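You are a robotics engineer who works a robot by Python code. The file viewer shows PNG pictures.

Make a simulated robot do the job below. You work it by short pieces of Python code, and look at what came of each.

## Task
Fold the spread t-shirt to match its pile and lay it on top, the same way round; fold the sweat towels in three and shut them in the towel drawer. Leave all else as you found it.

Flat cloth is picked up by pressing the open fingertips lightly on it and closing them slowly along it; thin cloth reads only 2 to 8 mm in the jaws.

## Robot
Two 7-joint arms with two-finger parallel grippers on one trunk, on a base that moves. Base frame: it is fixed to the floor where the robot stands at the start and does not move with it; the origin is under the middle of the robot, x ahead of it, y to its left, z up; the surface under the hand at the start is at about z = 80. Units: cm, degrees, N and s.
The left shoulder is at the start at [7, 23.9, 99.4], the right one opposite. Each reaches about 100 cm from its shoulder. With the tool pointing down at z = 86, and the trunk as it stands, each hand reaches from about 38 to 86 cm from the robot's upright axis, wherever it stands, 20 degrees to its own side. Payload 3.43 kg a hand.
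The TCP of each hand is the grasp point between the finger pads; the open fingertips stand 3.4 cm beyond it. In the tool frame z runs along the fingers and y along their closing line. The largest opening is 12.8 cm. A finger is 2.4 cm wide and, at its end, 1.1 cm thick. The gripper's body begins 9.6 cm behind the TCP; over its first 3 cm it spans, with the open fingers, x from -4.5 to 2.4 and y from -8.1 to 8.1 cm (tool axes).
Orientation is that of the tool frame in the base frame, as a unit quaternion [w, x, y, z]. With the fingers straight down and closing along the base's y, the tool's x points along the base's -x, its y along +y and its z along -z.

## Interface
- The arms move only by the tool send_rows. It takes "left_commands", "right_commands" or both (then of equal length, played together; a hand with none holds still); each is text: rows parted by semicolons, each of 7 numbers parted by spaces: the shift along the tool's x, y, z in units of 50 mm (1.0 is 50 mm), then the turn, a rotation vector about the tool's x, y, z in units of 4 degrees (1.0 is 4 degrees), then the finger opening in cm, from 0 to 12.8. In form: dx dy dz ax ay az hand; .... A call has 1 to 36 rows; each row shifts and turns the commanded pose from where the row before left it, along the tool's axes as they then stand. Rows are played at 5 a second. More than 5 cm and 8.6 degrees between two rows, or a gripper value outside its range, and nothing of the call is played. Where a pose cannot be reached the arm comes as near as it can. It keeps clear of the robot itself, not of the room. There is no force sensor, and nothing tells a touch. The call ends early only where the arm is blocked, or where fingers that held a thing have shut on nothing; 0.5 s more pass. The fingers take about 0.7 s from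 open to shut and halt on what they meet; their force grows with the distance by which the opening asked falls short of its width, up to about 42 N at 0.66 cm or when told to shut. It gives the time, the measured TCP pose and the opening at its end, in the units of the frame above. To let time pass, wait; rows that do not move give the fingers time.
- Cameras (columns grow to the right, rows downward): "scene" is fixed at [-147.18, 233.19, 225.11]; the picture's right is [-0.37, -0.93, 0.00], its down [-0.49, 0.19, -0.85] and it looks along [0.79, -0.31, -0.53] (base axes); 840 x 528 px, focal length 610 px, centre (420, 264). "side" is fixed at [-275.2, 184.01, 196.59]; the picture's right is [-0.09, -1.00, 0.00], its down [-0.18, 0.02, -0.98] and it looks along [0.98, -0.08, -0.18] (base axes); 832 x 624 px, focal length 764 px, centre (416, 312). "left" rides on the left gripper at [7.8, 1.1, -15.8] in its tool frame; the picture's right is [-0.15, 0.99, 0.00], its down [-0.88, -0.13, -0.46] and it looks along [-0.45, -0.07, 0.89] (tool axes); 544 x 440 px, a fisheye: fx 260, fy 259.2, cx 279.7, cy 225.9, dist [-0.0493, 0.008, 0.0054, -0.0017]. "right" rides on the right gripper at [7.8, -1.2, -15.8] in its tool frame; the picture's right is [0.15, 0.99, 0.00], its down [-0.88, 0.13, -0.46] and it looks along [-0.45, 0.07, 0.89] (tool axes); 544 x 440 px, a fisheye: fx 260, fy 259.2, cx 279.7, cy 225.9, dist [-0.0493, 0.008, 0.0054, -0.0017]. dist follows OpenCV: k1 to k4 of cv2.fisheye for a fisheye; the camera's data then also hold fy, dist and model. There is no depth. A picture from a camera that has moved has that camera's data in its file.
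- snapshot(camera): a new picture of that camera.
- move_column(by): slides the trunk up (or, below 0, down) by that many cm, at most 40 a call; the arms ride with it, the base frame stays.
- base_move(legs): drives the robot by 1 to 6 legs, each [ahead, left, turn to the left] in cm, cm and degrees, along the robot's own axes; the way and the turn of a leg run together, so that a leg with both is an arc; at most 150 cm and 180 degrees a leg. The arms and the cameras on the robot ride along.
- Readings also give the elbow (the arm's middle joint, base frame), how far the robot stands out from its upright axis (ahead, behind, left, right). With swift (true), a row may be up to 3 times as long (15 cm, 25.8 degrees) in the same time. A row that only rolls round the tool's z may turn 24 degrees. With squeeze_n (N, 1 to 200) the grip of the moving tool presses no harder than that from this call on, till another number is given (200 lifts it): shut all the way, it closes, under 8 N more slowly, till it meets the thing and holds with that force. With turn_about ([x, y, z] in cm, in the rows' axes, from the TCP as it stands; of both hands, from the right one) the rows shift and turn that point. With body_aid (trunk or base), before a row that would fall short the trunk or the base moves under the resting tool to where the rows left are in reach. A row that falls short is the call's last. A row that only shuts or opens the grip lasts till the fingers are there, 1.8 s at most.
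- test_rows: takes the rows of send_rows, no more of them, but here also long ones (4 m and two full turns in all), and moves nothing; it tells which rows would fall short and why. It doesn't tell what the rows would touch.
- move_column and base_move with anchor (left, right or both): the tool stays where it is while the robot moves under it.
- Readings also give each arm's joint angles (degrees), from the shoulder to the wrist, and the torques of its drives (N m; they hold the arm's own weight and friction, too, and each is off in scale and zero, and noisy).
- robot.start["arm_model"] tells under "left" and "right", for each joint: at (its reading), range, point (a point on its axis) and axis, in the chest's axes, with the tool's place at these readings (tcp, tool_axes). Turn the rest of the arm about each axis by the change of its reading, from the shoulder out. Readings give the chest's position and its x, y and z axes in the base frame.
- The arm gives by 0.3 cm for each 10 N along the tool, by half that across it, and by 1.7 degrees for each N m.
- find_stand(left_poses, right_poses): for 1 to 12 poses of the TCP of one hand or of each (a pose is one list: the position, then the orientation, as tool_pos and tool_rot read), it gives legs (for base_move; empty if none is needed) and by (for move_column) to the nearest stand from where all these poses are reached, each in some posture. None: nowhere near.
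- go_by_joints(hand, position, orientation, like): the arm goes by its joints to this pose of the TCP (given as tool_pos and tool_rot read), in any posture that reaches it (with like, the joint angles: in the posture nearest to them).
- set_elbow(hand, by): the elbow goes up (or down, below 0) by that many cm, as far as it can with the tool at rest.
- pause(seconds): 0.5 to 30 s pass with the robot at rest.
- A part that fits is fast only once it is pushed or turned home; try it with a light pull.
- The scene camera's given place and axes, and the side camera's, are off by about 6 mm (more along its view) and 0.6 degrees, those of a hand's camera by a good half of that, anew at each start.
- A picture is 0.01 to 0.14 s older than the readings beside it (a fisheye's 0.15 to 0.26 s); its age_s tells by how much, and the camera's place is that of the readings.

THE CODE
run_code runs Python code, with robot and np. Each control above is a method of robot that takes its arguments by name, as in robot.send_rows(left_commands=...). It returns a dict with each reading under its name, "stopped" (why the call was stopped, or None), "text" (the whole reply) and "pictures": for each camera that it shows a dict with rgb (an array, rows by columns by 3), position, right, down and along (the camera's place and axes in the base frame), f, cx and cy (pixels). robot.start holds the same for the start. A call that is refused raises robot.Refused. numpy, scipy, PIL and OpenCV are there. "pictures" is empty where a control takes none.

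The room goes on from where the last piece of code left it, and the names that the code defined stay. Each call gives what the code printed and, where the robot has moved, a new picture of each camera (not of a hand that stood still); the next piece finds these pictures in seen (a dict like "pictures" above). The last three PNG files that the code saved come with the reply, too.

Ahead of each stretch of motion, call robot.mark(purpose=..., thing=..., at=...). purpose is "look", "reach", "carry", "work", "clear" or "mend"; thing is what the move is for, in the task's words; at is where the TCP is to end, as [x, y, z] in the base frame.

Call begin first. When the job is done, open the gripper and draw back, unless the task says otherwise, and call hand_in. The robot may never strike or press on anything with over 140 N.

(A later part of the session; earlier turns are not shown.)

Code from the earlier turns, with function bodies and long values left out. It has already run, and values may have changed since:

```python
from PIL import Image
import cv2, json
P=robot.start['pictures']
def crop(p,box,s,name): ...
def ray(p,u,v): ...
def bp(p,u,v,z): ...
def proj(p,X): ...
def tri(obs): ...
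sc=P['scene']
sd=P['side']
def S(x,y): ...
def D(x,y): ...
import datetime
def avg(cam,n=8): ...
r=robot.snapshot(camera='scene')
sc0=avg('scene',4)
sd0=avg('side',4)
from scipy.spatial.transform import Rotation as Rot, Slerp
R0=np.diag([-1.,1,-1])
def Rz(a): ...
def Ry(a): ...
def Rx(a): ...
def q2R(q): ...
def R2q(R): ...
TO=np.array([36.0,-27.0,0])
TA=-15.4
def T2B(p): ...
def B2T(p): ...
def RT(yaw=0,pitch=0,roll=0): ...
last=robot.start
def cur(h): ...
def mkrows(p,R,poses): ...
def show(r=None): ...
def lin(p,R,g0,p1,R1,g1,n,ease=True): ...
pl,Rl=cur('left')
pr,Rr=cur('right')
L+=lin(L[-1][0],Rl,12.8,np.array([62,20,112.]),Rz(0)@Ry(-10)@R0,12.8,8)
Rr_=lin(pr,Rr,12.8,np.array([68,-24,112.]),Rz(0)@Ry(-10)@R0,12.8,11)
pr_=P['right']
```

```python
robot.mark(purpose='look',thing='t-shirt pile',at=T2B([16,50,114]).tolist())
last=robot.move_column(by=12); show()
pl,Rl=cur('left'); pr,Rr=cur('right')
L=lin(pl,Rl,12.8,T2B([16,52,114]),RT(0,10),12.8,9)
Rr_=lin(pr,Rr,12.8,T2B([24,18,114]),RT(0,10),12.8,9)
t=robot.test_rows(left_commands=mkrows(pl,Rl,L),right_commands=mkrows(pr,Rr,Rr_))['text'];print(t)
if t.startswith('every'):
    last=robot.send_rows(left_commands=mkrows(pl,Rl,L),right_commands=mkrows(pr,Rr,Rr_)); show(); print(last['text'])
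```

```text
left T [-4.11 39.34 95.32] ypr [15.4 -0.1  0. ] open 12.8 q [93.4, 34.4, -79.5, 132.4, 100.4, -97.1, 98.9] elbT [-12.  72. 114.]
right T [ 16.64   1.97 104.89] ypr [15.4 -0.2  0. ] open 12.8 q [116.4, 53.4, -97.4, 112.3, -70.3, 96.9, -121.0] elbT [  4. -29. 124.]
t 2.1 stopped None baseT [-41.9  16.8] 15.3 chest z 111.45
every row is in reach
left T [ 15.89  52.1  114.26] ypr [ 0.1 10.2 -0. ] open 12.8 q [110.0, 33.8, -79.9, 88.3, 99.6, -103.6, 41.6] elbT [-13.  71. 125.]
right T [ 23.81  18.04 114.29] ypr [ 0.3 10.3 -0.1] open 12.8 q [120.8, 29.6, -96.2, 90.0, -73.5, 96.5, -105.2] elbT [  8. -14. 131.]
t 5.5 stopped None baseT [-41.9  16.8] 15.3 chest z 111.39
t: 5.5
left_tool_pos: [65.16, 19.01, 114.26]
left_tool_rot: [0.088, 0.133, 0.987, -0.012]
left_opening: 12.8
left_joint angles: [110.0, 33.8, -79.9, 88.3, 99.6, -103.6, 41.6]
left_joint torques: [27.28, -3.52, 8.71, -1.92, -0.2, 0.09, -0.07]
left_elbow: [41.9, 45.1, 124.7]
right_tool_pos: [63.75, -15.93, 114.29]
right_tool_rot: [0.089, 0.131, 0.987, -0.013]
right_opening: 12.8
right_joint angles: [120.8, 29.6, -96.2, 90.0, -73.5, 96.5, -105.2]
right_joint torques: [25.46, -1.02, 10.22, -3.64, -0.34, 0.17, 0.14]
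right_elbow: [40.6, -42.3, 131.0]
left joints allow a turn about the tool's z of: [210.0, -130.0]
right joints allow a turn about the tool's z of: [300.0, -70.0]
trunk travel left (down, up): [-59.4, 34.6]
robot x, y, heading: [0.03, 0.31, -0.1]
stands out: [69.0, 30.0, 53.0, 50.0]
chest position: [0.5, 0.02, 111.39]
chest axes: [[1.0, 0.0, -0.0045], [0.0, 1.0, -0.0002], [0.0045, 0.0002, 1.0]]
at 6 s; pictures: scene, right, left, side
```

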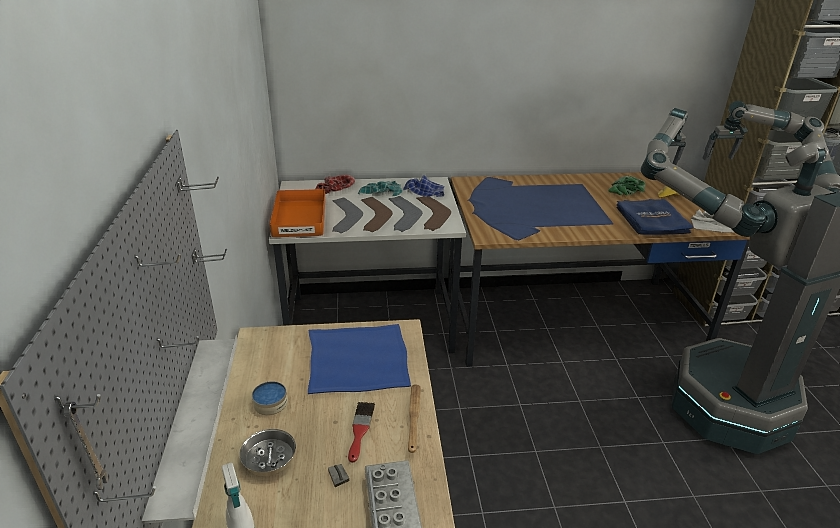

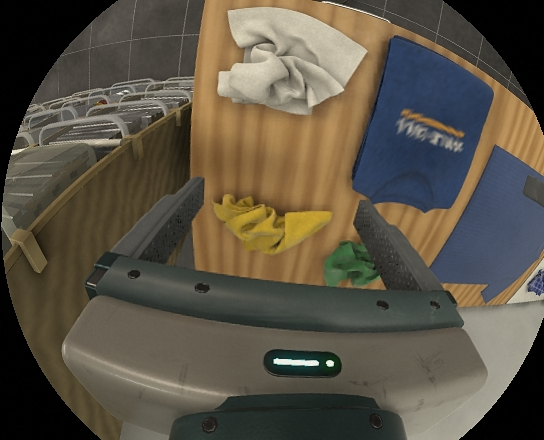

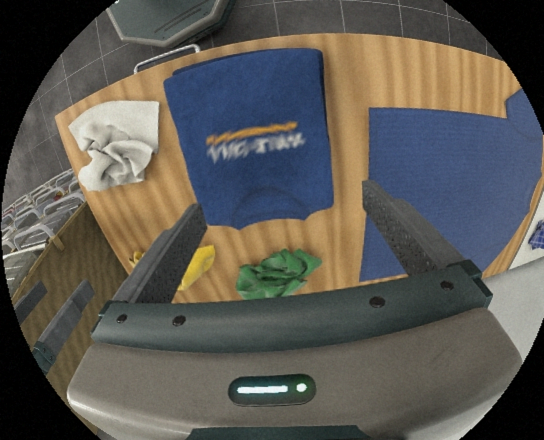

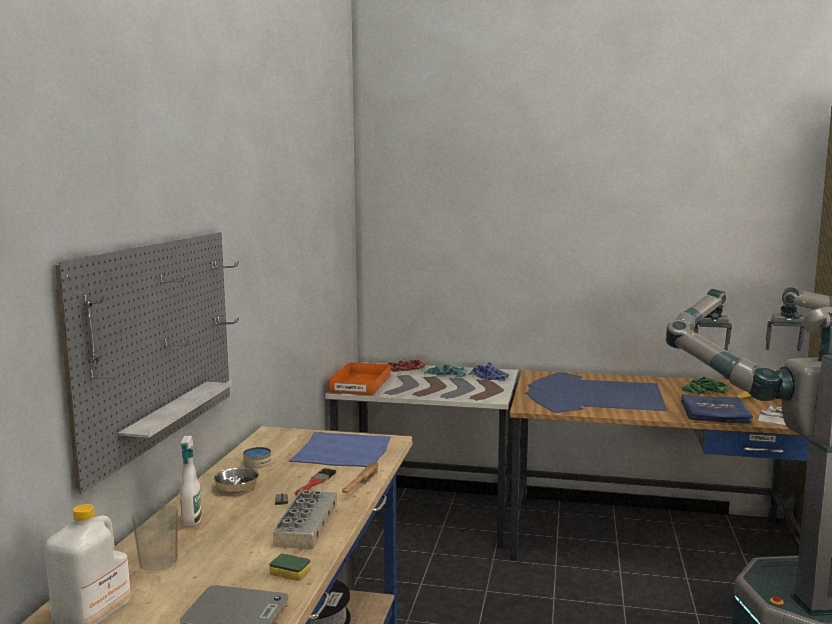

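```python
V1=dict(seen)
V1['left']=avg('left',4); V1['right']=avg('right',4)
def topview(p,x0,x1,y0,y1,z=80,s=10,name=None,grid=10,gain=1.0):
    # image: up = +X_T, left = +Y_T
    W=int((y1-y0)*s);H=int((x1-x0)*s)
    jj,ii=np.meshgrid(np.arange(W),np.arange(H))
    Pt=np.stack([x1-ii/s,y1-jj/s,np.full(ii.shape,float(z))],-1)
    uv=proj(p,T2B(Pt)).astype(np.float32)
    im=cv2.remap(p['rgb'],uv[...,0],uv[...,1],cv2.INTER_CUBIC)
    im=np.clip(im*float(gain),0,255).astype(np.uint8)
    if grid:
        ov=im.copy()
        for x in np.arange(np.ceil(x0/grid)*grid,x1+.01,grid):
            i=int((x1-x)*s); cv2.line(ov,(0,i),(W,i),(255,255,255),1)
        for y in np.arange(np.ceil(y0/grid)*grid,y1+.01,grid):
            j=int((y1-y)*s); cv2.line(ov,(j,0),(j,H),(255,255,255),1)
        im=cv2.addWeighted(im,0.75,ov,0.25,0)
        for x in np.arange(np.ceil(x0/grid)*grid,x1+.01,grid):
            cv2.putText(im,'%g'%x,(2,int((x1-x)*s)-2),0,0.45,(255,0,0),1)
        for y in np.arange(np.ceil(y0/grid)*grid,y1+.01,grid):
            cv2.putText(im,'%g'%y,(int((y1-y)*s)+2,12),0,0.45,(255,0,0),1)
    if name: Image.fromarray(im).save(name)
    return im
_=topview(V1['left'],-10,85,-10,130,80,10,'a.png')
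_=topview(V1['right'],-10,85,-15,100,80,10,'b.png')
crop(V1['left'],(140,30,360,250),5,'c.png')
```

```text
at 6 s; pictures: a.png, b.png, c.png
```

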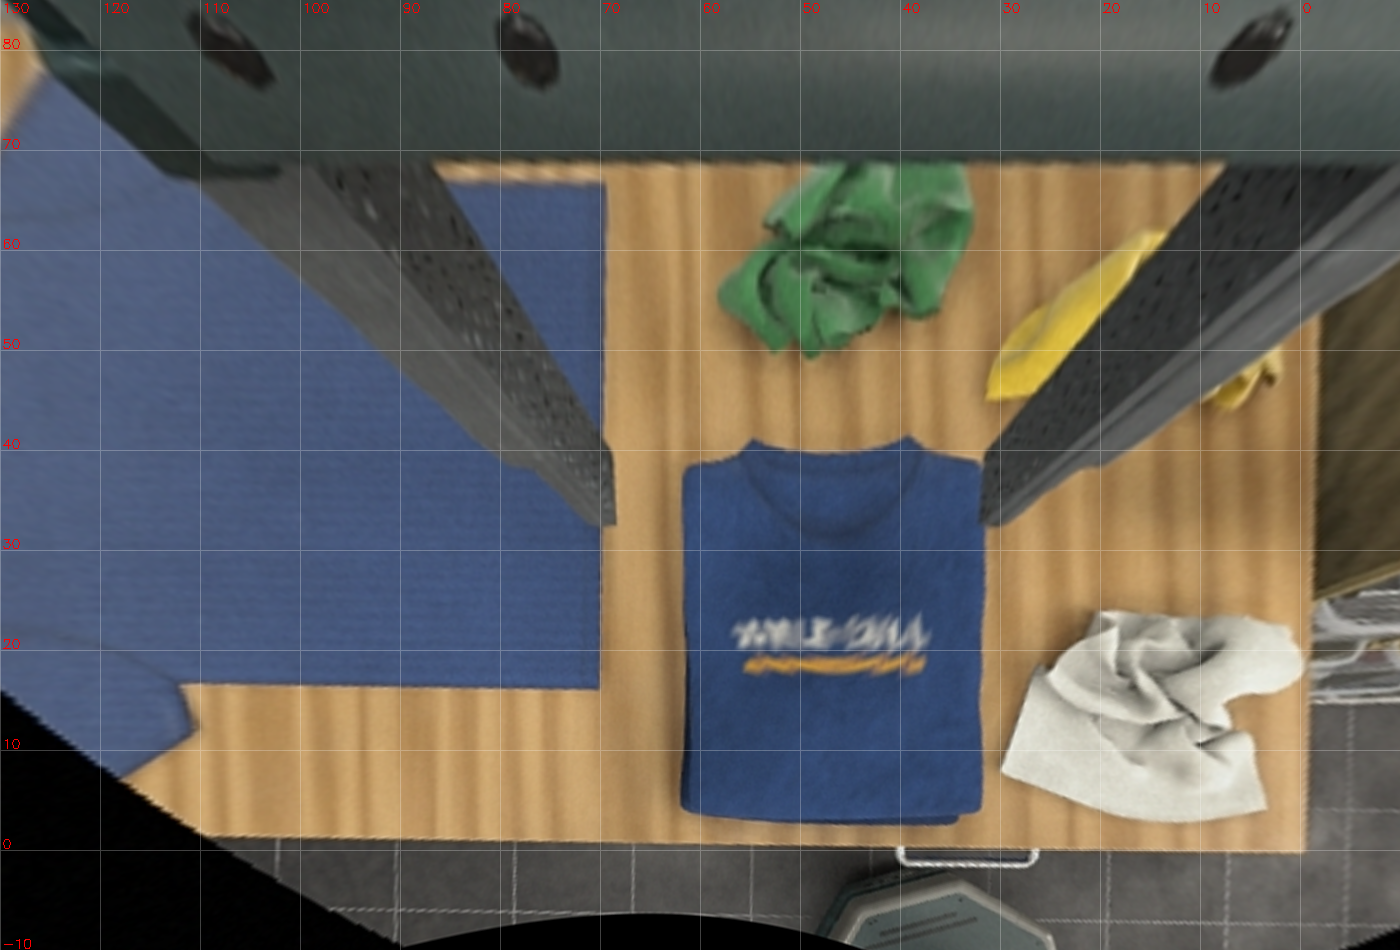

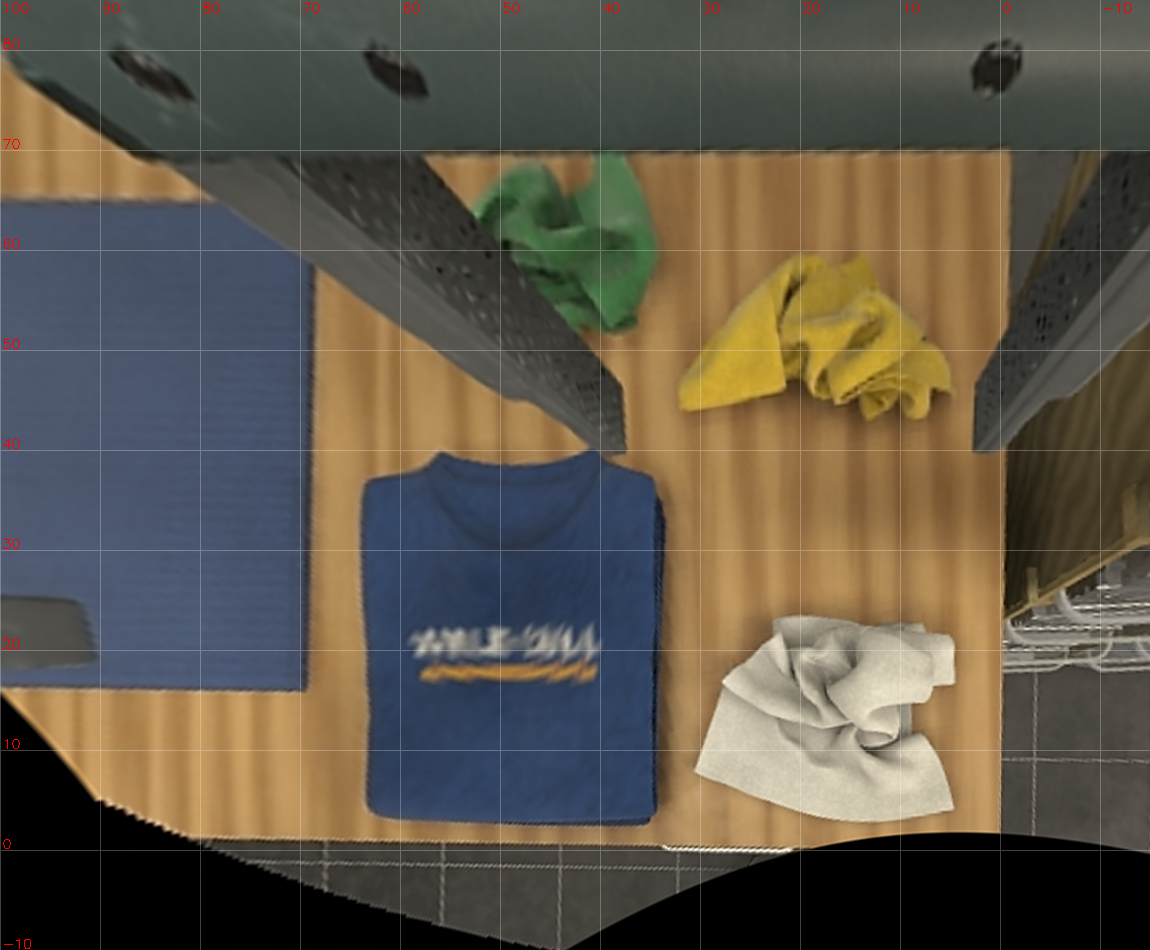

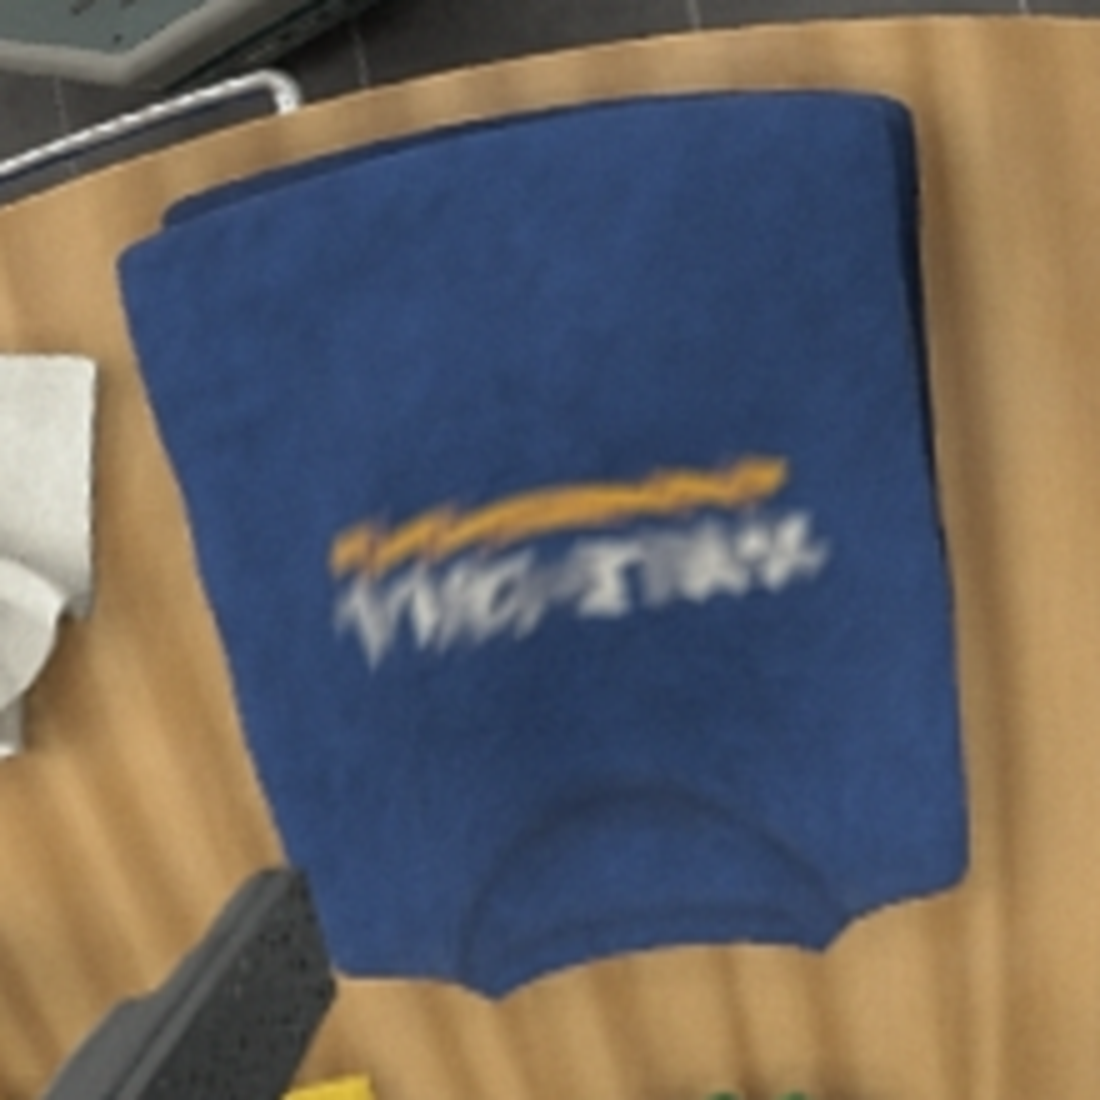

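```python
from scipy.optimize import least_squares
TA=-16.3; TO=np.array([35.85,-27.1,0])
AM=robot.start['arm_model']
def fk(h,q,full=False):
    m=AM[h]; R=np.eye(3); t=np.zeros(3); pts=[]
    for i in range(7):
        a=np.array(m['axis'][i]); a=a/np.linalg.norm(a); p=np.array(m['point'][i])
        pts.append(R@p+t)
        Ri=Rot.from_rotvec(a*np.radians(q[i]-m['at'][i])).as_matrix()
        t=t+R@(p-Ri@p); R=R@Ri
    pos=R@np.array(m['tcp'])+t; Rt=R@np.array(m['tool_axes']).T
    return (pos,Rt,pts) if full else (pos,Rt)
for h in('left','right'):
    p,R=fk(h,last[h+'_joint angles']); C=np.array(last['chest axes']).T
    print(C@p+last['chest position'],last[h+'_tool_pos'],np.degrees(Rot.from_matrix((C@R).T@cur(h)[1]).magnitude()))
def ik(h,pT,R,base,q0,w=0.02):
    # base=(X,Y,yaw in table frame,chest z)
    C=Rz(TA+base[2]); o=T2B([base[0],base[1],base[3]])+C@[0.45,0,0]
    p=C.T@(T2B(pT)-o); Rc=C.T@R
    rg=np.array(AM[h]['range']); q0=np.clip(np.array(q0,float),rg[:,0]+3.1,rg[:,1]-3.1)
    def f(q):
        a,b=fk(h,q); return np.r_[a-p,Rot.from_matrix(b@Rc.T).as_rotvec()*30,w*np.radians(q-q0)]
    s=least_squares(f,q0,bounds=(rg[:,0]+3,rg[:,1]-3),max_nfev=60)
    e=np.linalg.norm(f(s.x)[:6]); el=B2T(C@fk(h,s.x,True)[2][3]+o)
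    return s.x,e,el
def tipT(tip,R):
    # TCP (table frame) for the middle of the fingertips' end at tip
    return np.asarray(tip,float)-3.4*(Rz(-TA)@R[:,2])
ql=last['left_joint angles'];qr=last['right_joint angles']
for bx in(-38,-32,-26,-20):
  for cz in (111.4,):
    print('base',bx,cz)
    for h,q,pts in(('left',ql,[(7,122,20),(7,122,0),(48,122,-20),(48,122,-35),(73,122,15),(73,122,30),(36,122,45)]),('right',qr,[(18,73,30),(18,73,0),(37,73,-30),(64,73,0),(64,73,20),(45,73,45)])):
        for x,y,pi in pts:
            R=RT(0,pi); s,e,el=ik(h,tipT([x,y,80],R),R,(bx,97,0,cz),q); print('  ',h,(x,y,pi),round(e,1),s.round(0),el.round(0))
```

```text
[ 64.74789933  19.04049497 114.49461178] [65.16, 19.01, 114.26] 0.1652291408274124
[ 63.34789535 -15.84922954 114.58357539] [63.75, -15.93, 114.29] 0.20510364632546604
base -38 111.4
   left (7, 122, 20) 2.9 [  55.   54.  -61.  141.   61. -102.   77.] [ -7. 154.  97.]
   left (7, 122, 0) 0.0 [ 84.  55. -91. 132.  84. -88.  77.] [ -4. 154. 109.]
   left (48, 122, -20) 9.2 [ 86.   5. -87.  10.  88. -96.   5.] [ 12. 121. 109.]
   left (48, 122, -35) 14.6 [  86.    5.  -90.   10.   91. -104.    5.] [ 12. 121. 108.]
   left (73, 122, 15) 16.7 [ 84.   5. -84.  10.  81. -54.   6.] [ 12. 121. 108.]
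   left (73, 122, 30) 12.1 [ 82.   5. -82.  10.  76. -43.   7.] [ 12. 121. 106.]
   left (36, 122, 45) 0.0 [ 72.  48. -85. 111.  33. -69.  73.] [ -1. 150. 102.]
   right (18, 73, 30) 0.0 [  91.   53. -107.  135. -132.   76.  -90.] [ -3.  41. 111.]
   right (18, 73, 0) 0.0 [  97.   46. -108.  111.  -89.   77. -115.] [  1.  45. 115.]
   right (37, 73, -30) 4.2 [  84.    7.  -86.   17.  -90.  110. -169.] [ 12.  71. 107.]
   right (64, 73, 0) 14.6 [  87.    6.  -94.   14.  -90.   70. -169.] [ 12.  72. 109.]
   right (64, 73, 20) 7.6 [  85.    6.  -96.   14.  -90.   56. -169.] [ 12.  72. 108.]
   right (45, 73, 45) 0.0 [  88.   38. -107.   92. -138.   52. -103.] [  5.  49. 110.]
base -32 111.4
   left (7, 122, 20) 7.7 [  44.   49.  -46.  141.   64. -112.   73.] [ -3. 152.  92.]
   left (7, 122, 0) 0.5 [  62.   55.  -66.  141.   82. -103.   82.] [ -0. 154. 100.]
   left (48, 122, -20) 4.5 [  86.    5.  -88.   10.   89. -101.    5.] [ 18. 122. 109.]
   left (48, 122, -35) 9.9 [  85.    5.  -94.   10.   96. -109.    5.] [ 18. 121. 108.]
   left (73, 122, 15) 11.7 [ 85.   5. -93.  10.  89. -58.   6.] [ 18. 121. 108.]
   left (73, 122, 30) 6.9 [ 83.   5. -87.  10.  83. -47.   7.] [ 18. 122. 106.]
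   left (36, 122, 45) 0.0 [ 70.  52. -86. 122.  30. -74.  78.] [  3. 153. 102.]
   right (18, 73, 30) 2.0 [ 109.   47. -132.  141. -135.   67.  -74.] [  5.  43. 120.]
   right (18, 73, 0) 0.0 [  98.   49. -108.  123.  -92.   77. -107.] [  5.  43. 115.]
   right (37, 73, -30) 0.0 [  86.   12. -101.   28.  -73.  110. -164.] [ 17.  67. 108.]
   right (64, 73, 0) 9.8 [  87.    6.  -93.   15.  -90.   75. -169.] [ 18.  72. 109.]
   right (64, 73, 20) 2.7 [  86.    7.  -95.   16.  -90.   62. -169.] [ 18.  71. 108.]
   right (45, 73, 45) 0.0 [  90.   43. -110.  105. -143.   57.  -95.] [  9.  46. 111.]
base -26 111.4
   left (7, 122, 20) 12.4 [  42.   50.  -45.  141.   69. -112.   73.] [  3. 152.  91.]
   left (7, 122, 0) 5.1 [  50.   51.  -52.  141.   85. -112.   82.] [  5. 153.  95.]
   left (48, 122, -20) 0.0 [  85.   10.  -90.   21.   93. -105.   12.] [ 24. 125. 108.]
   left (48, 122, -35) 5.0 [  85.    5. -107.   10.  108. -112.    5.] [ 24. 122. 107.]
   left (73, 122, 15) 6.7 [ 86.   5. -95.  10.  92. -63.   5.] [ 24. 122. 108.]
   left (73, 122, 30) 1.7 [ 83.   5. -83.  10.  80. -53.   6.] [ 24. 122. 107.]
   left (36, 122, 45) 0.0 [ 68.  55. -87. 132.  26. -79.  83.] [  7. 154. 102.]
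   right (18, 73, 30) 7.0 [ 117.   41. -144.  141. -133.   58.  -68.] [ 12.  47. 124.]
   right (18, 73, 0) 0.0 [  98.   52. -108.  133.  -95.   78.  -99.] [ 10.  41. 114.]
   right (37, 73, -30) 0.0 [  88.   25. -102.   59.  -68.  104. -146.] [ 21.  58. 110.]
   right (64, 73, 0) 5.1 [  87.    7.  -92.   17.  -90.   81. -169.] [ 24.  71. 109.]
   right (64, 73, 20) 0.0 [  89.   18. -104.   41.  -88.   62. -154.] [ 23.  63. 110.]
   right (45, 73, 45) 0.0 [  94.   45. -117.  116. -148.   62.  -86.] [ 13.  45. 112.]
base -20 111.4
   left (7, 122, 20) 17.1 [  38.   51.  -42.  141.   73. -112.   72.] [  6. 153.  90.]
   left (7, 122, 0) 9.8 [  48.   52.  -52.  141.   89. -112.   83.] [ 10. 153.  94.]
   left (48, 122, -20) 0.0 [  85.   26.  -90.   57.   98. -103.   32.] [ 27. 137. 108.]
   left (48, 122, -35) 0.2 [  87.    4. -144.   13.  145. -112.    4.] [ 30. 122. 107.]
   left (73, 122, 15) 1.9 [ 85.   5. -87.  10.  85. -69.   5.] [ 30. 122. 108.]
   left (73, 122, 30) 0.0 [ 84.  21. -92.  47.  74. -57.  31.] [ 28. 134. 107.]
   left (36, 122, 45) 0.5 [ 48.  55. -66. 141.  23. -90.  75.] [  8. 154.  94.]
   right (18, 73, 30) 11.9 [ 116.   41. -144.  141. -127.   56.  -72.] [ 18.  47. 124.]
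   right (18, 73, 0) 1.3 [ 113.   48. -130.  141.  -95.   64.  -92.] [ 16.  43. 122.]
   right (37, 73, -30) 0.0 [  90.   33. -103.   78.  -66.   99. -136.] [ 25.  52. 111.]
   right (64, 73, 0) 0.4 [  87.    9.  -91.   19.  -90.   86. -169.] [ 30.  70. 109.]
   right (64, 73, 20) 0.0 [  93.   28. -107.   66.  -95.   61. -138.] [ 26.  56. 112.]
   right (45, 73, 45) 0.0 [  86.   51. -107.  127. -152.   72.  -87.] [ 16.  42. 108.]
at 6 s; pictures: none, as the robot has not moved
```

```python
for cz in (120,128,136):
  for bx in(-30,-24,-18):
    out=[]
    for h,q,pts in(('left',ql,[(8,122,10),(8,122,0),(46,122,-30),(73,122,25),(36,122,45)]),('right',qr,[(18,73,20),(18,73,0),(37,73,-30),(64,73,10),(45,73,45)])):
        for x,y,pi in pts:
            R=RT(0,pi); s,e,el=ik(h,tipT([x,y,80],R),R,(bx,97,0,cz),q); out.append('%s%d/%d:%.1f(e%d,w%d)'%(h[0],x,pi,e,s[3],abs(s[5])))
    print(cz,bx,' '.join(out))
crop(seen['scene'],(660,120,840,460),4,'a.png')
crop(seen['side'],(700,280,832,624),4,'b.png')
```

```text
120 -30 l8/10:2.8(e140,w95) l8/0:0.0(e139,w84) l46/-30:5.8(e9,w102) l73/25:7.8(e9,w46) l36/45:0.0(e119,w69) r18/20:0.0(e137,w75) r18/0:0.0(e123,w71) r37/-30:0.0(e32,w102) r64/10:5.4(e15,w63) r45/45:0.0(e103,w56)
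120 -24 l8/10:7.2(e140,w106) l8/0:3.8(e140,w101) l46/-30:1.2(e9,w106) l73/25:2.8(e9,w51) l36/45:0.0(e128,w75) r18/20:2.9(e140,w67) r18/0:0.0(e133,w73) r37/-30:0.0(e60,w96) r64/10:0.7(e18,w68) r45/45:0.0(e114,w63)
120 -18 l8/10:11.5(e140,w106) l8/0:8.1(e140,w107) l46/-30:0.0(e49,w104) l73/25:0.0(e40,w54) l36/45:0.0(e137,w81) r18/20:7.4(e140,w60) r18/0:0.9(e140,w63) r37/-30:0.0(e78,w91) r64/10:0.0(e52,w64) r45/45:0.9(e123,w71)
128 -30 l8/10:0.0(e139,w81) l8/0:0.0(e133,w79) l46/-30:7.3(e9,w95) l73/25:9.6(e9,w40) l36/45:0.0(e111,w63) r18/20:0.0(e130,w71) r18/0:0.0(e117,w65) r37/-30:0.7(e19,w100) r64/10:6.8(e14,w56) r45/45:0.4(e95,w52)
128 -24 l8/10:3.0(e140,w89) l8/0:0.2(e140,w83) l46/-30:2.8(e9,w99) l73/25:4.5(e9,w43) l36/45:0.0(e120,w69) r18/20:0.0(e138,w76) r18/0:0.0(e127,w68) r37/-30:0.0(e51,w92) r64/10:2.1(e16,w61) r45/45:1.9(e105,w59)
128 -18 l8/10:6.6(e140,w92) l8/0:4.0(e140,w94) l46/-30:0.0(e37,w99) l73/25:0.0(e23,w47) l36/45:0.0(e128,w74) r18/20:2.7(e140,w72) r18/0:0.0(e135,w72) r37/-30:0.0(e71,w86) r64/10:0.0(e44,w59) r45/45:3.4(e114,w65)
136 -30 l8/10:0.0(e129,w74) l8/0:0.0(e124,w73) l46/-30:9.3(e9,w88) l73/25:12.1(e9,w34) l36/45:0.0(e100,w56) r18/20:0.0(e120,w65) r18/0:0.0(e109,w59) r37/-30:3.0(e18,w92) r64/10:8.9(e12,w49) r45/45:2.2(e83,w45)
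136 -24 l8/10:0.0(e135,w78) l8/0:0.0(e131,w76) l46/-30:5.0(e9,w91) l73/25:7.0(e9,w36) l36/45:0.0(e109,w62) r18/20:0.0(e128,w71) r18/0:0.0(e118,w63) r37/-30:0.0(e35,w89) r64/10:4.2(e14,w53) r45/45:3.9(e93,w52)
136 -18 l8/10:0.1(e140,w83) l8/0:0.0(e137,w79) l46/-30:0.7(e9,w94) l73/25:2.1(e9,w39) l36/45:0.0(e116,w67) r18/20:1.7(e134,w79) r18/0:0.0(e126,w66) r37/-30:0.0(e60,w82) r64/10:0.0(e24,w54) r45/45:5.5(e103,w57)
at 6 s; pictures: a.png, b.png
```

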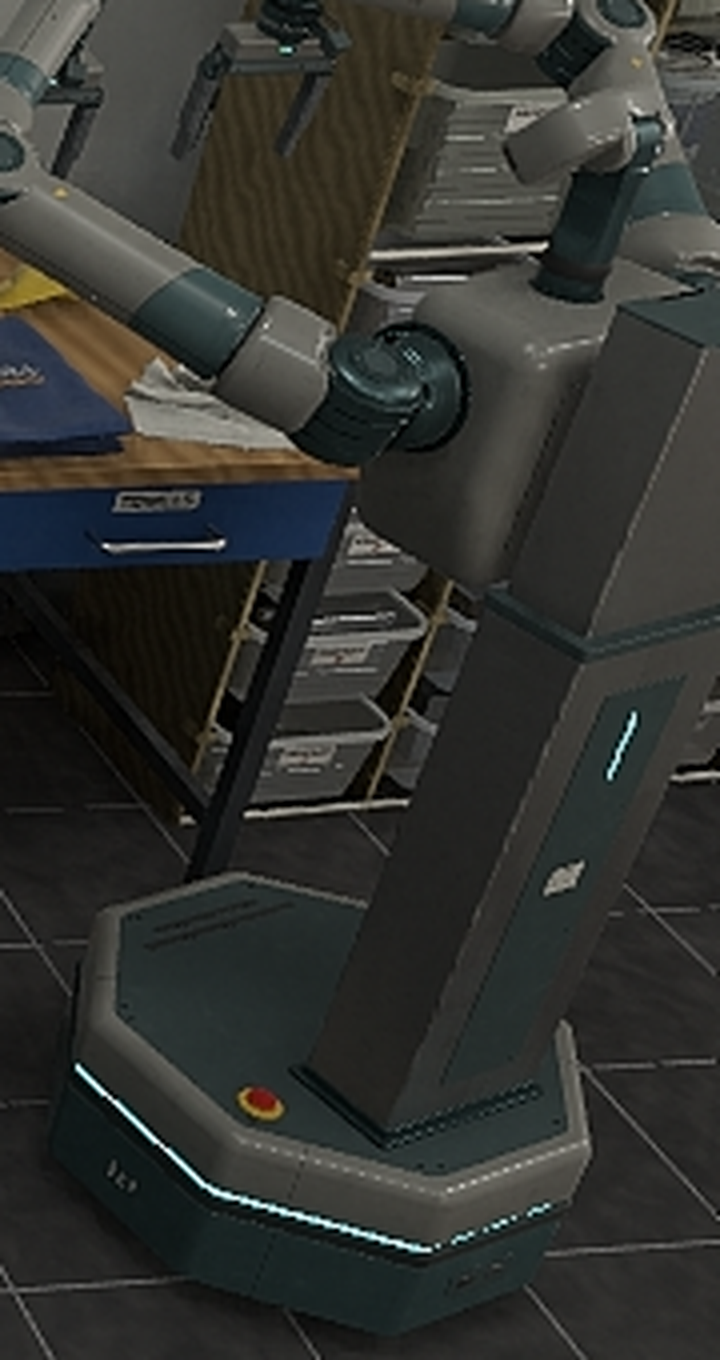

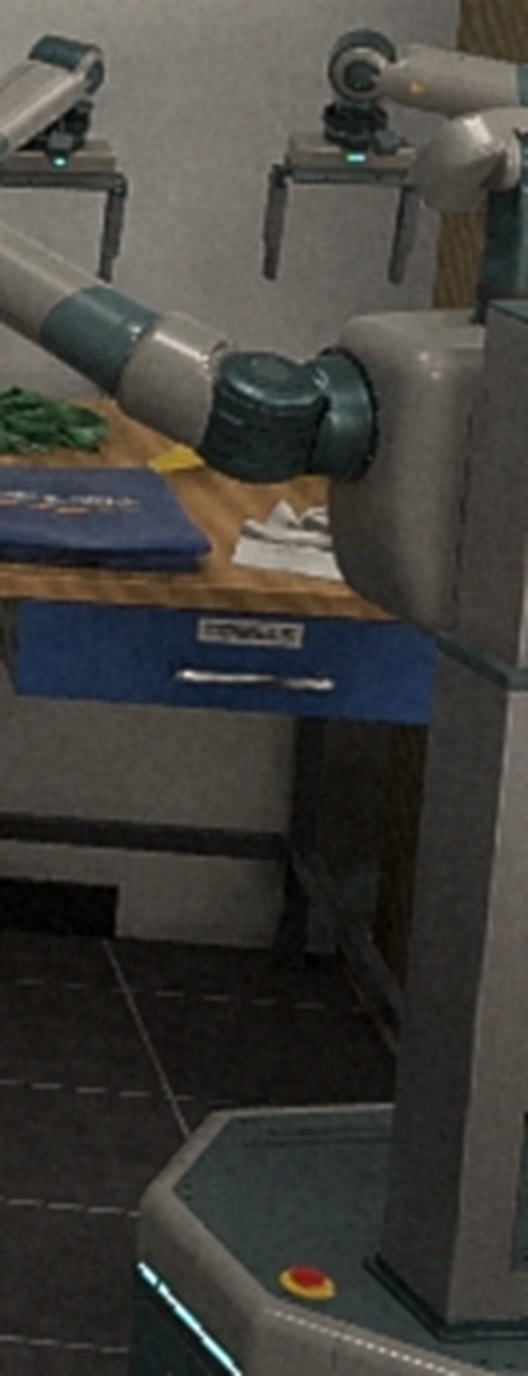

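```python
def baseT():
    b=last['robot x, y, heading']; p=B2T([b[0],b[1],0]); return np.array([p[0],p[1],b[2]-TA,last['chest position'][2]])
def leg_to(X,Y,yaw):
    b=baseT(); th=yaw-b[2]
    d=Rz(-b[2]-th/2)@np.array([X-b[0],Y-b[1],0]); s=np.sinc(np.radians(th)/2/np.pi)
    return [round(d[0]/s,2),round(d[1]/s,2),round(th,2)]
robot.mark(purpose='reach',thing='spread t-shirt',at=T2B([37,113,128]).tolist())
last=robot.move_column(by=14)
lg=leg_to(-28,96,0); print(lg)
last=robot.base_move(legs=[lg]); show()
```

```text
[np.float64(25.25), np.float64(77.22), np.float64(-16.2)]
left T [ 36.16 115.85 128.22] ypr [-14.6  10.1   0.1] open 12.8 q [110.5, 33.9, -80.6, 88.3, 100.0, -103.1, 41.6] elbT [ 12. 142. 139.]
right T [ 35.14  80.93 128.3 ] ypr [-14.6  10.3  -0.1] open 12.8 q [121.0, 29.6, -96.5, 90.0, -73.3, 96.3, -105.2] elbT [ 12.  54. 145.]
t 12.9 stopped None baseT [-28.6  96.6] 0.8 chest z 125.38
at 13 s; pictures: scene, right, left, side
```

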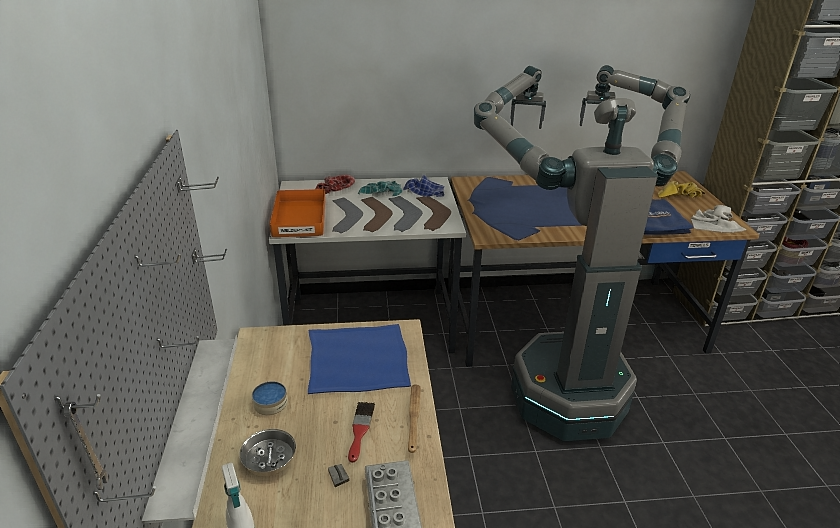

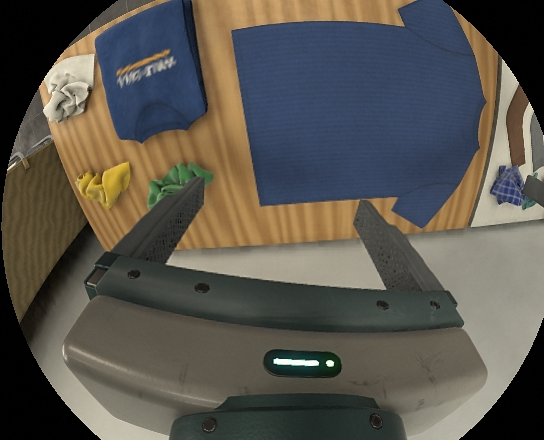

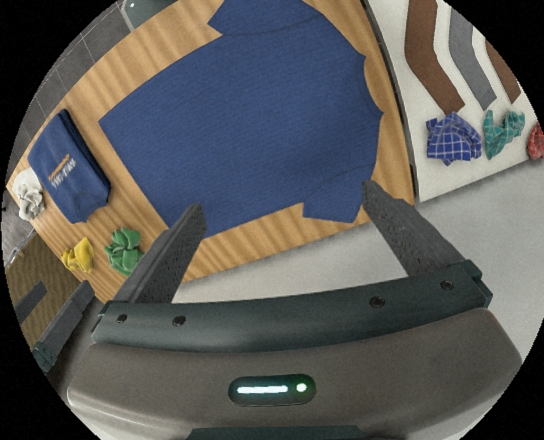

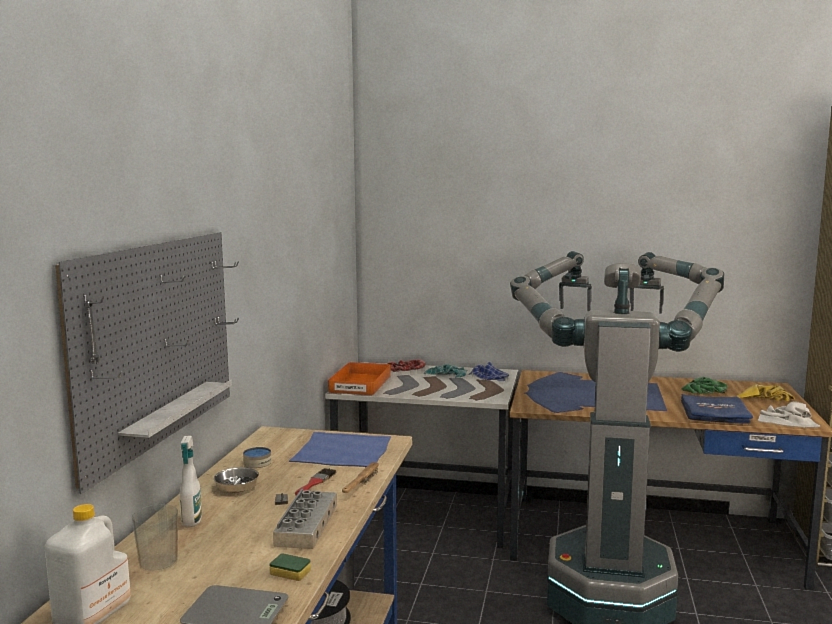

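```python
V2=dict(seen)
for c in('left','right','scene','side'): V2[c]=avg(c,3)
_=topview(V2['left'],-10,90,55,160,80,12,'a.png',gain=1.3)
_=topview(V2['right'],-10,90,55,160,80,12,'b.png',gain=1.3)
crop(V2['scene'],(640,165,780,275),10,'c.png')
```

```text
at 13 s; pictures: a.png, b.png, c.png
```

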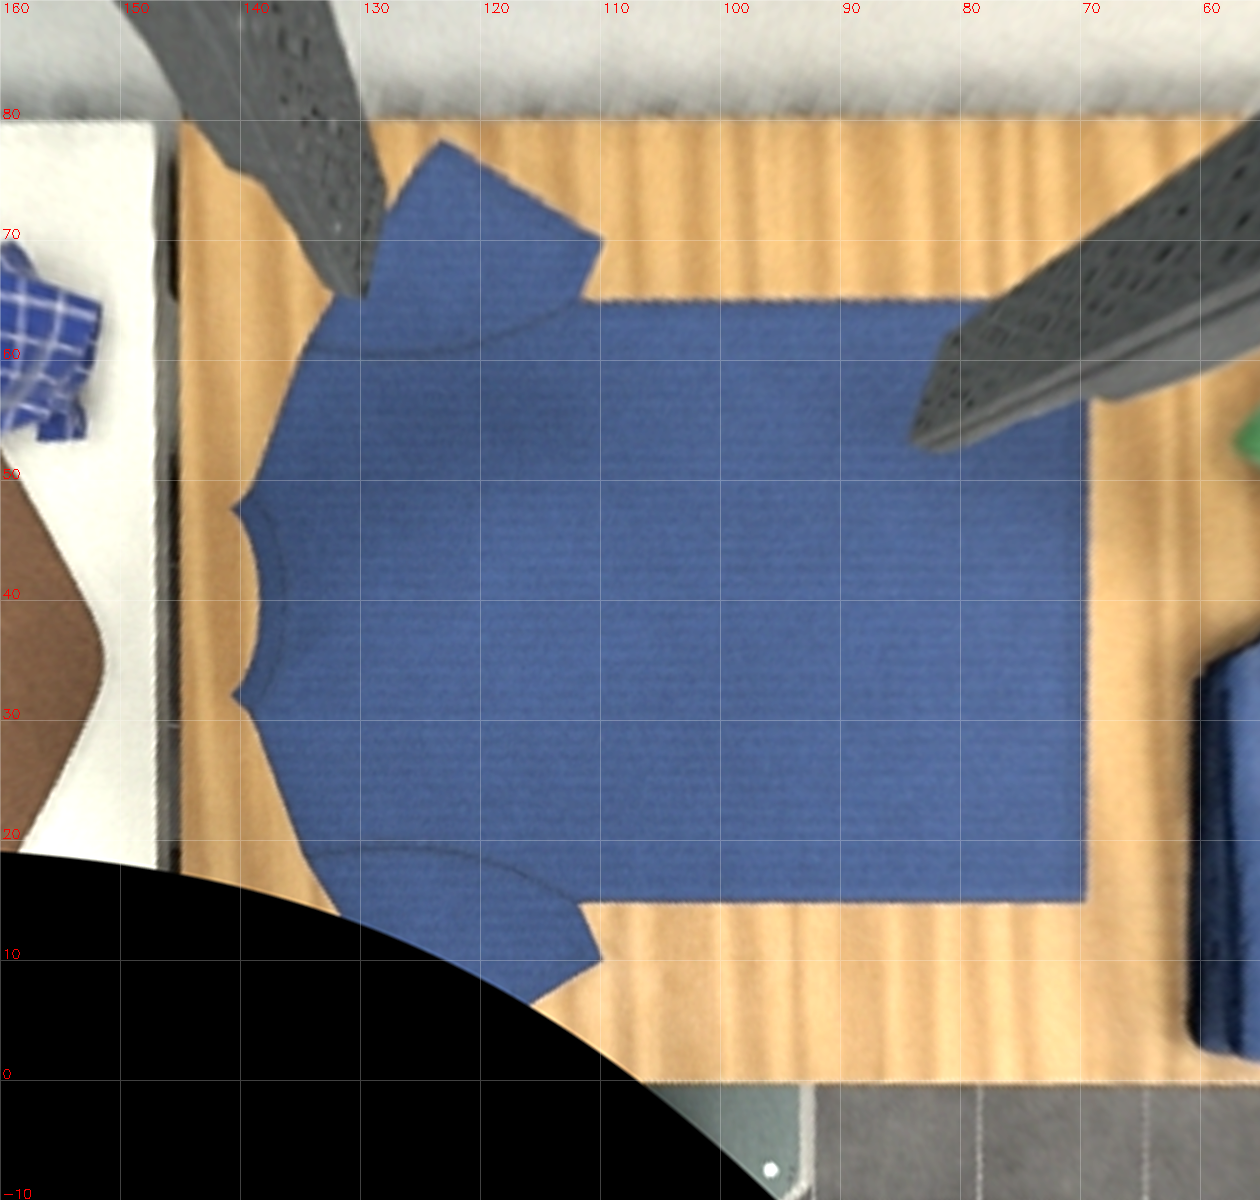

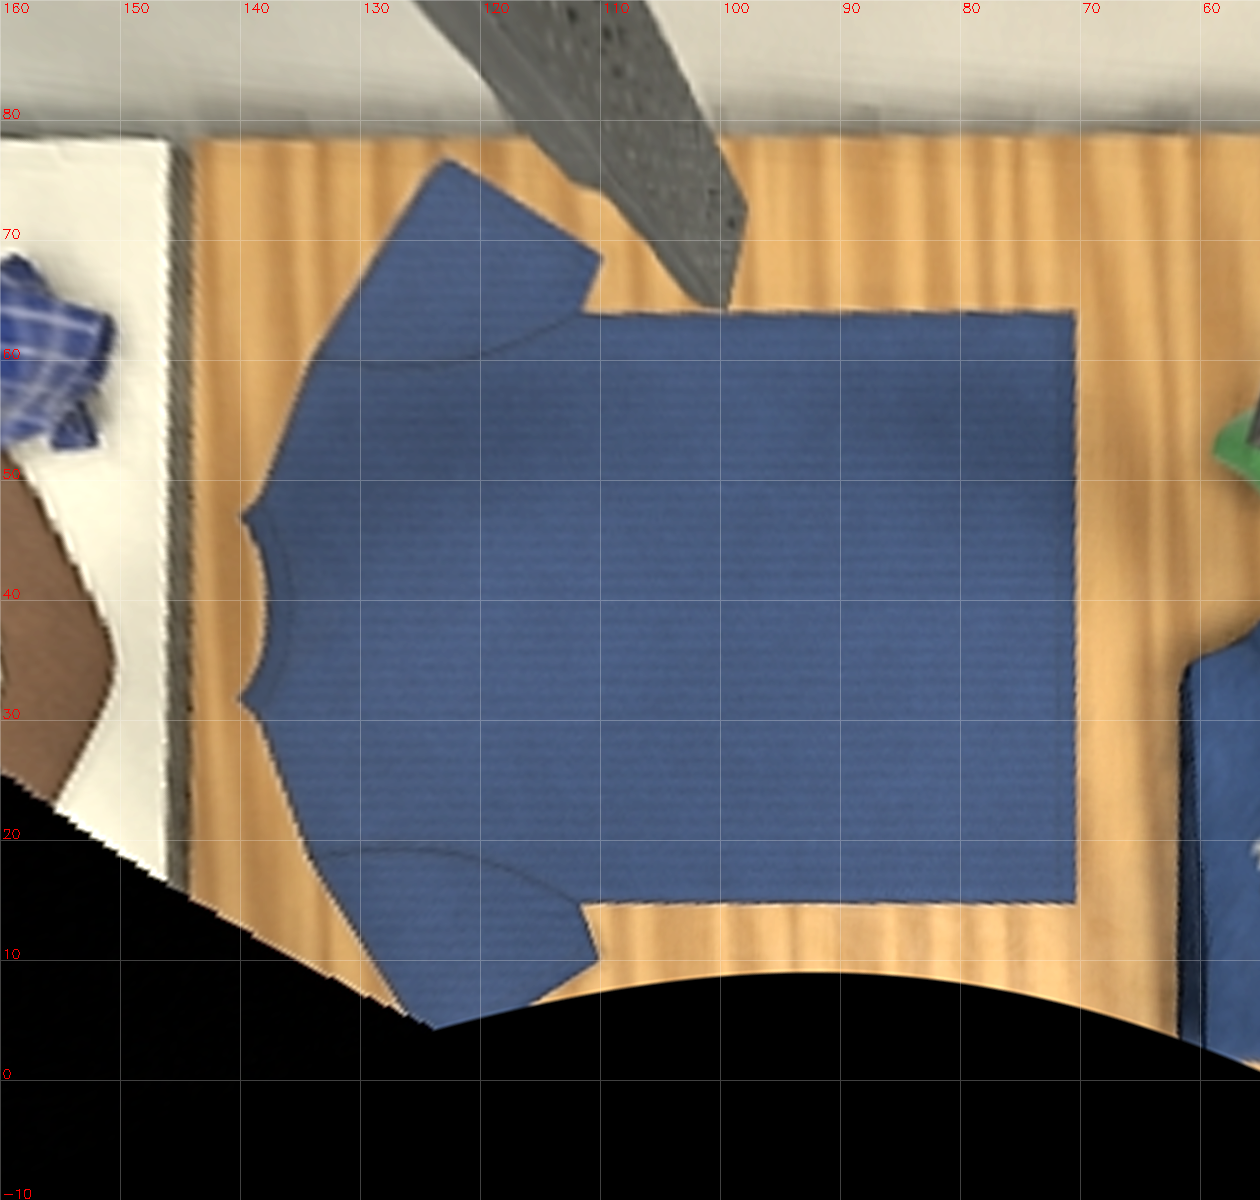

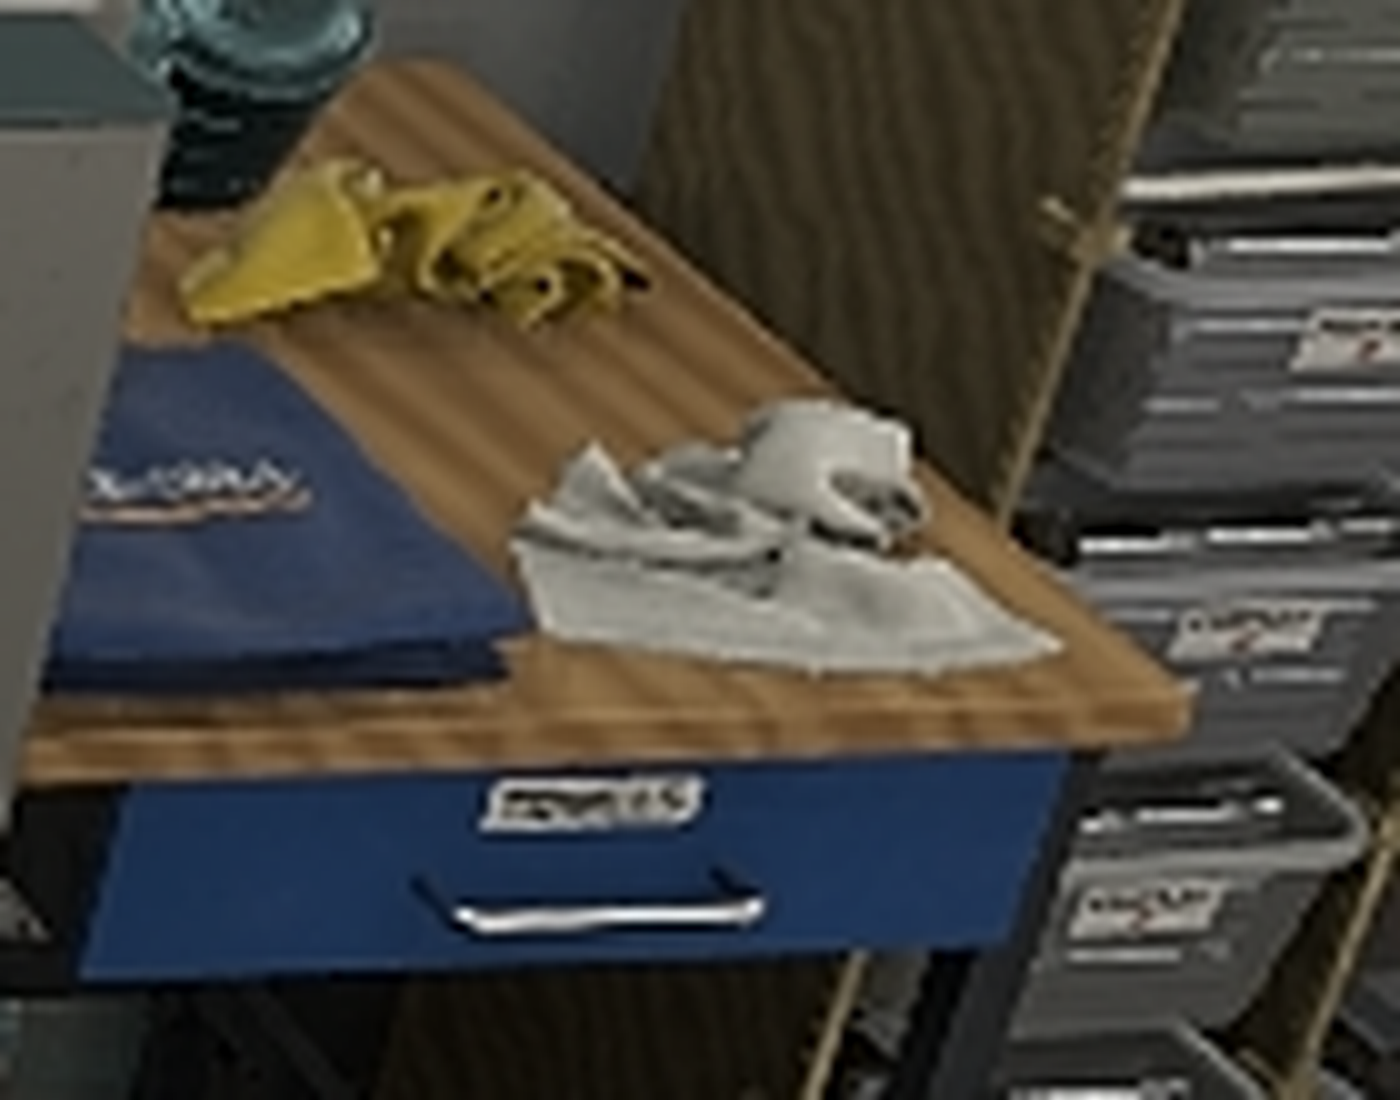

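```python
def tv2px(p,j,i,x1,y1,s,z=80,old=False):
    X=x1-i/s;Y=y1-j/s
    B=(np.array([X,Y,z])@Rz(-15.4).T+[36,-27,0]) if old else T2B([X,Y,z])
    return proj(p,B)
OBS=[]
def add(cam,p,name,uv,sig=0.6): OBS.append((cam,p,name,np.array(uv,float),sig))
for n,ji in dict(hemN=(1086,902),armN=(580,903),slN=(603,960),nkN=(231,695),nkF=(231,509),stF=(443,139),slF=(604,238),armF=(580,300)).items(): add('left',V2['left'],n,tv2px(V2['left'],*ji,90,160,12))
for n,ji in dict(hemN=(1076,903),hemF=(1075,311),armN=(581,904),slN=(599,959),nkN=(238,698),nkF=(240,517),stF=(446,157),slF=(603,257),armF=(581,314)).items(): add('right',V2['right'],n,tv2px(V2['right'],*ji,90,160,12))
for n,ji in dict(hemN=(599,689),hemF=(606,183),armN=(180,683),FR=(1305,853),w1=(1002,771),w2=(1267,809)).items(): add('left',V1['left'],n,tv2px(V1['left'],*ji,85,130,10,old=True))
for n,ji in dict(hemN=(307,691),w1=(695,770),w2=(954,810)).items(): add('right',V1['right'],n,tv2px(V1['right'],*ji,85,100,10,old=True))
add('right',P['right'],'FR',(325,39.5),1);add('right',P['right'],'w2',(350,88.5),1);add('right',P['right'],'w1',(474,206.5),1)
add('left',P['left'],'FR',(7.5,209),1);add('left',P['left'],'w2',(25.5,242),1)
for n,a in dict(hemN=(733,337),hemF=(610,177),stF=(232,149),stN=(354,401),slN=(440,362),armN=(421,347),slF=(332,167),armF=(329,184),nkF=(149,240),nkN=(167,292),FL=(180,420),BL=(85,150),BR=(1022,124)).items(): add('scene',sc,n,np.array(S(*a))-0.5)
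add('scene',sc,'FR',(640+119.2-.5,165+68.5-.5));add('scene',sc,'w2',(640+106.3-.5,165+64.6-.5))
for n,a in dict(hemN=(707,282),hemF=(668,175),stF=(278,128),stN=(260,291),FL=(82,292),BL=(125,122),BR=(1200,175)).items(): add('side',sd,n,np.array(D(*a))-0.5,1.0)
CAL={c:np.zeros(6) for c in('left','right','scene','side')}
def cal(p,c,v=None):
    v=CAL[c] if v is None else v
    M=np.array([p['right'],p['down'],p['along']],float).T
    U,_,Vt=np.linalg.svd(M);M=U@Vt
    M2=M@Rot.from_rotvec(np.radians(v[:3])).as_matrix()
    q=dict(p);q['right'],q['down'],q['along']=M2.T;q['position']=np.array(p['position'])+M@v[3:];return q
names=sorted(set(o[2] for o in OBS)); cams=list(CAL)
X0=np.array([np.mean([bp(o[1],*o[3],80) for o in OBS if o[2]==n and (o[0] in('left','right') or n in('FL','BL','BR','stN'))],0)[:2] for n in names])
def unpack(x):
    cv={c:x[6*i:6*i+6] for i,c in enumerate(cams)}; zt=x[24]; XY=x[25:].reshape(-1,2)
    return cv,zt,{n:np.r_[XY[i],zt+(0 if n in('FL','BL','BR','FR') else 0.2)] for i,n in enumerate(names)}
def res(x):
    cv,zt,Xs=unpack(x); r=[]
    for c,p,n,uv,sg in OBS: r+=list((proj(cal(p,c,cv[c]),Xs[n])-uv)/sg)
    for c in cams:
        k=0.6 if c in('left','right') else 1
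        r+=list(cv[c][:3]/(0.6*k))+list(cv[c][3:]/(0.6*k))
    r.append((zt-80)/0.5)
    return np.array(r)
s=least_squares(res,np.r_[np.zeros(24),80,X0.ravel()],loss='soft_l1')
cv,zt,Xs=unpack(s.x); print(zt,np.sqrt(np.mean(s.fun**2)))
for c in cams: print(c,cv[c].round(2))
for n in names: print(n,B2T(Xs[n]).round(2))
print([(o[0],o[2],s.fun[2*i:2*i+2].round(1)) for i,o in enumerate(OBS) if np.abs(s.fun[2*i:2*i+2]).max()>1.5])
CAL=cv
```

```text
80.02906804603367 0.6346090344529911
left [ 0.31  0.06  0.03  0.27 -0.01  0.67]
right [-0.4   0.32  0.29 -0.23  0.04 -0.21]
scene [ 0.1   0.87 -0.56 -0.16  0.19 -0.57]
side [-0.14 -0.64  0.09  0.01  0.03  0.13]
BL [ 78.66 145.17  80.03]
BR [7.963e+01 7.000e-02 8.003e+01]
FL [ -0.78 144.98  80.03]
FR [ 0.09  0.42 80.03]
armF [ 64.55 112.03  80.23]
armN [ 15.04 111.9   80.23]
hemF [64.54 70.53 80.23]
hemN [15.15 70.53 80.23]
nkF [ 47.51 140.76  80.23]
nkN [ 32.23 140.82  80.23]
slF [ 69.54 110.18  80.23]
slN [ 10.45 110.23  80.23]
stF [ 77.79 123.37  80.23]
stN [  1.91 123.33  80.23]
w1 [ 7.77 30.93 80.23]
w2 [ 4.37  5.05 80.23]
[('right', 'FR', array([ 2.3, -0.1])), ('right', 'w1', array([-1.5, -0.3])), ('left', 'FR', array([-2.3,  1.3]))]
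at 13 s; pictures: none, as the robot has not moved
```

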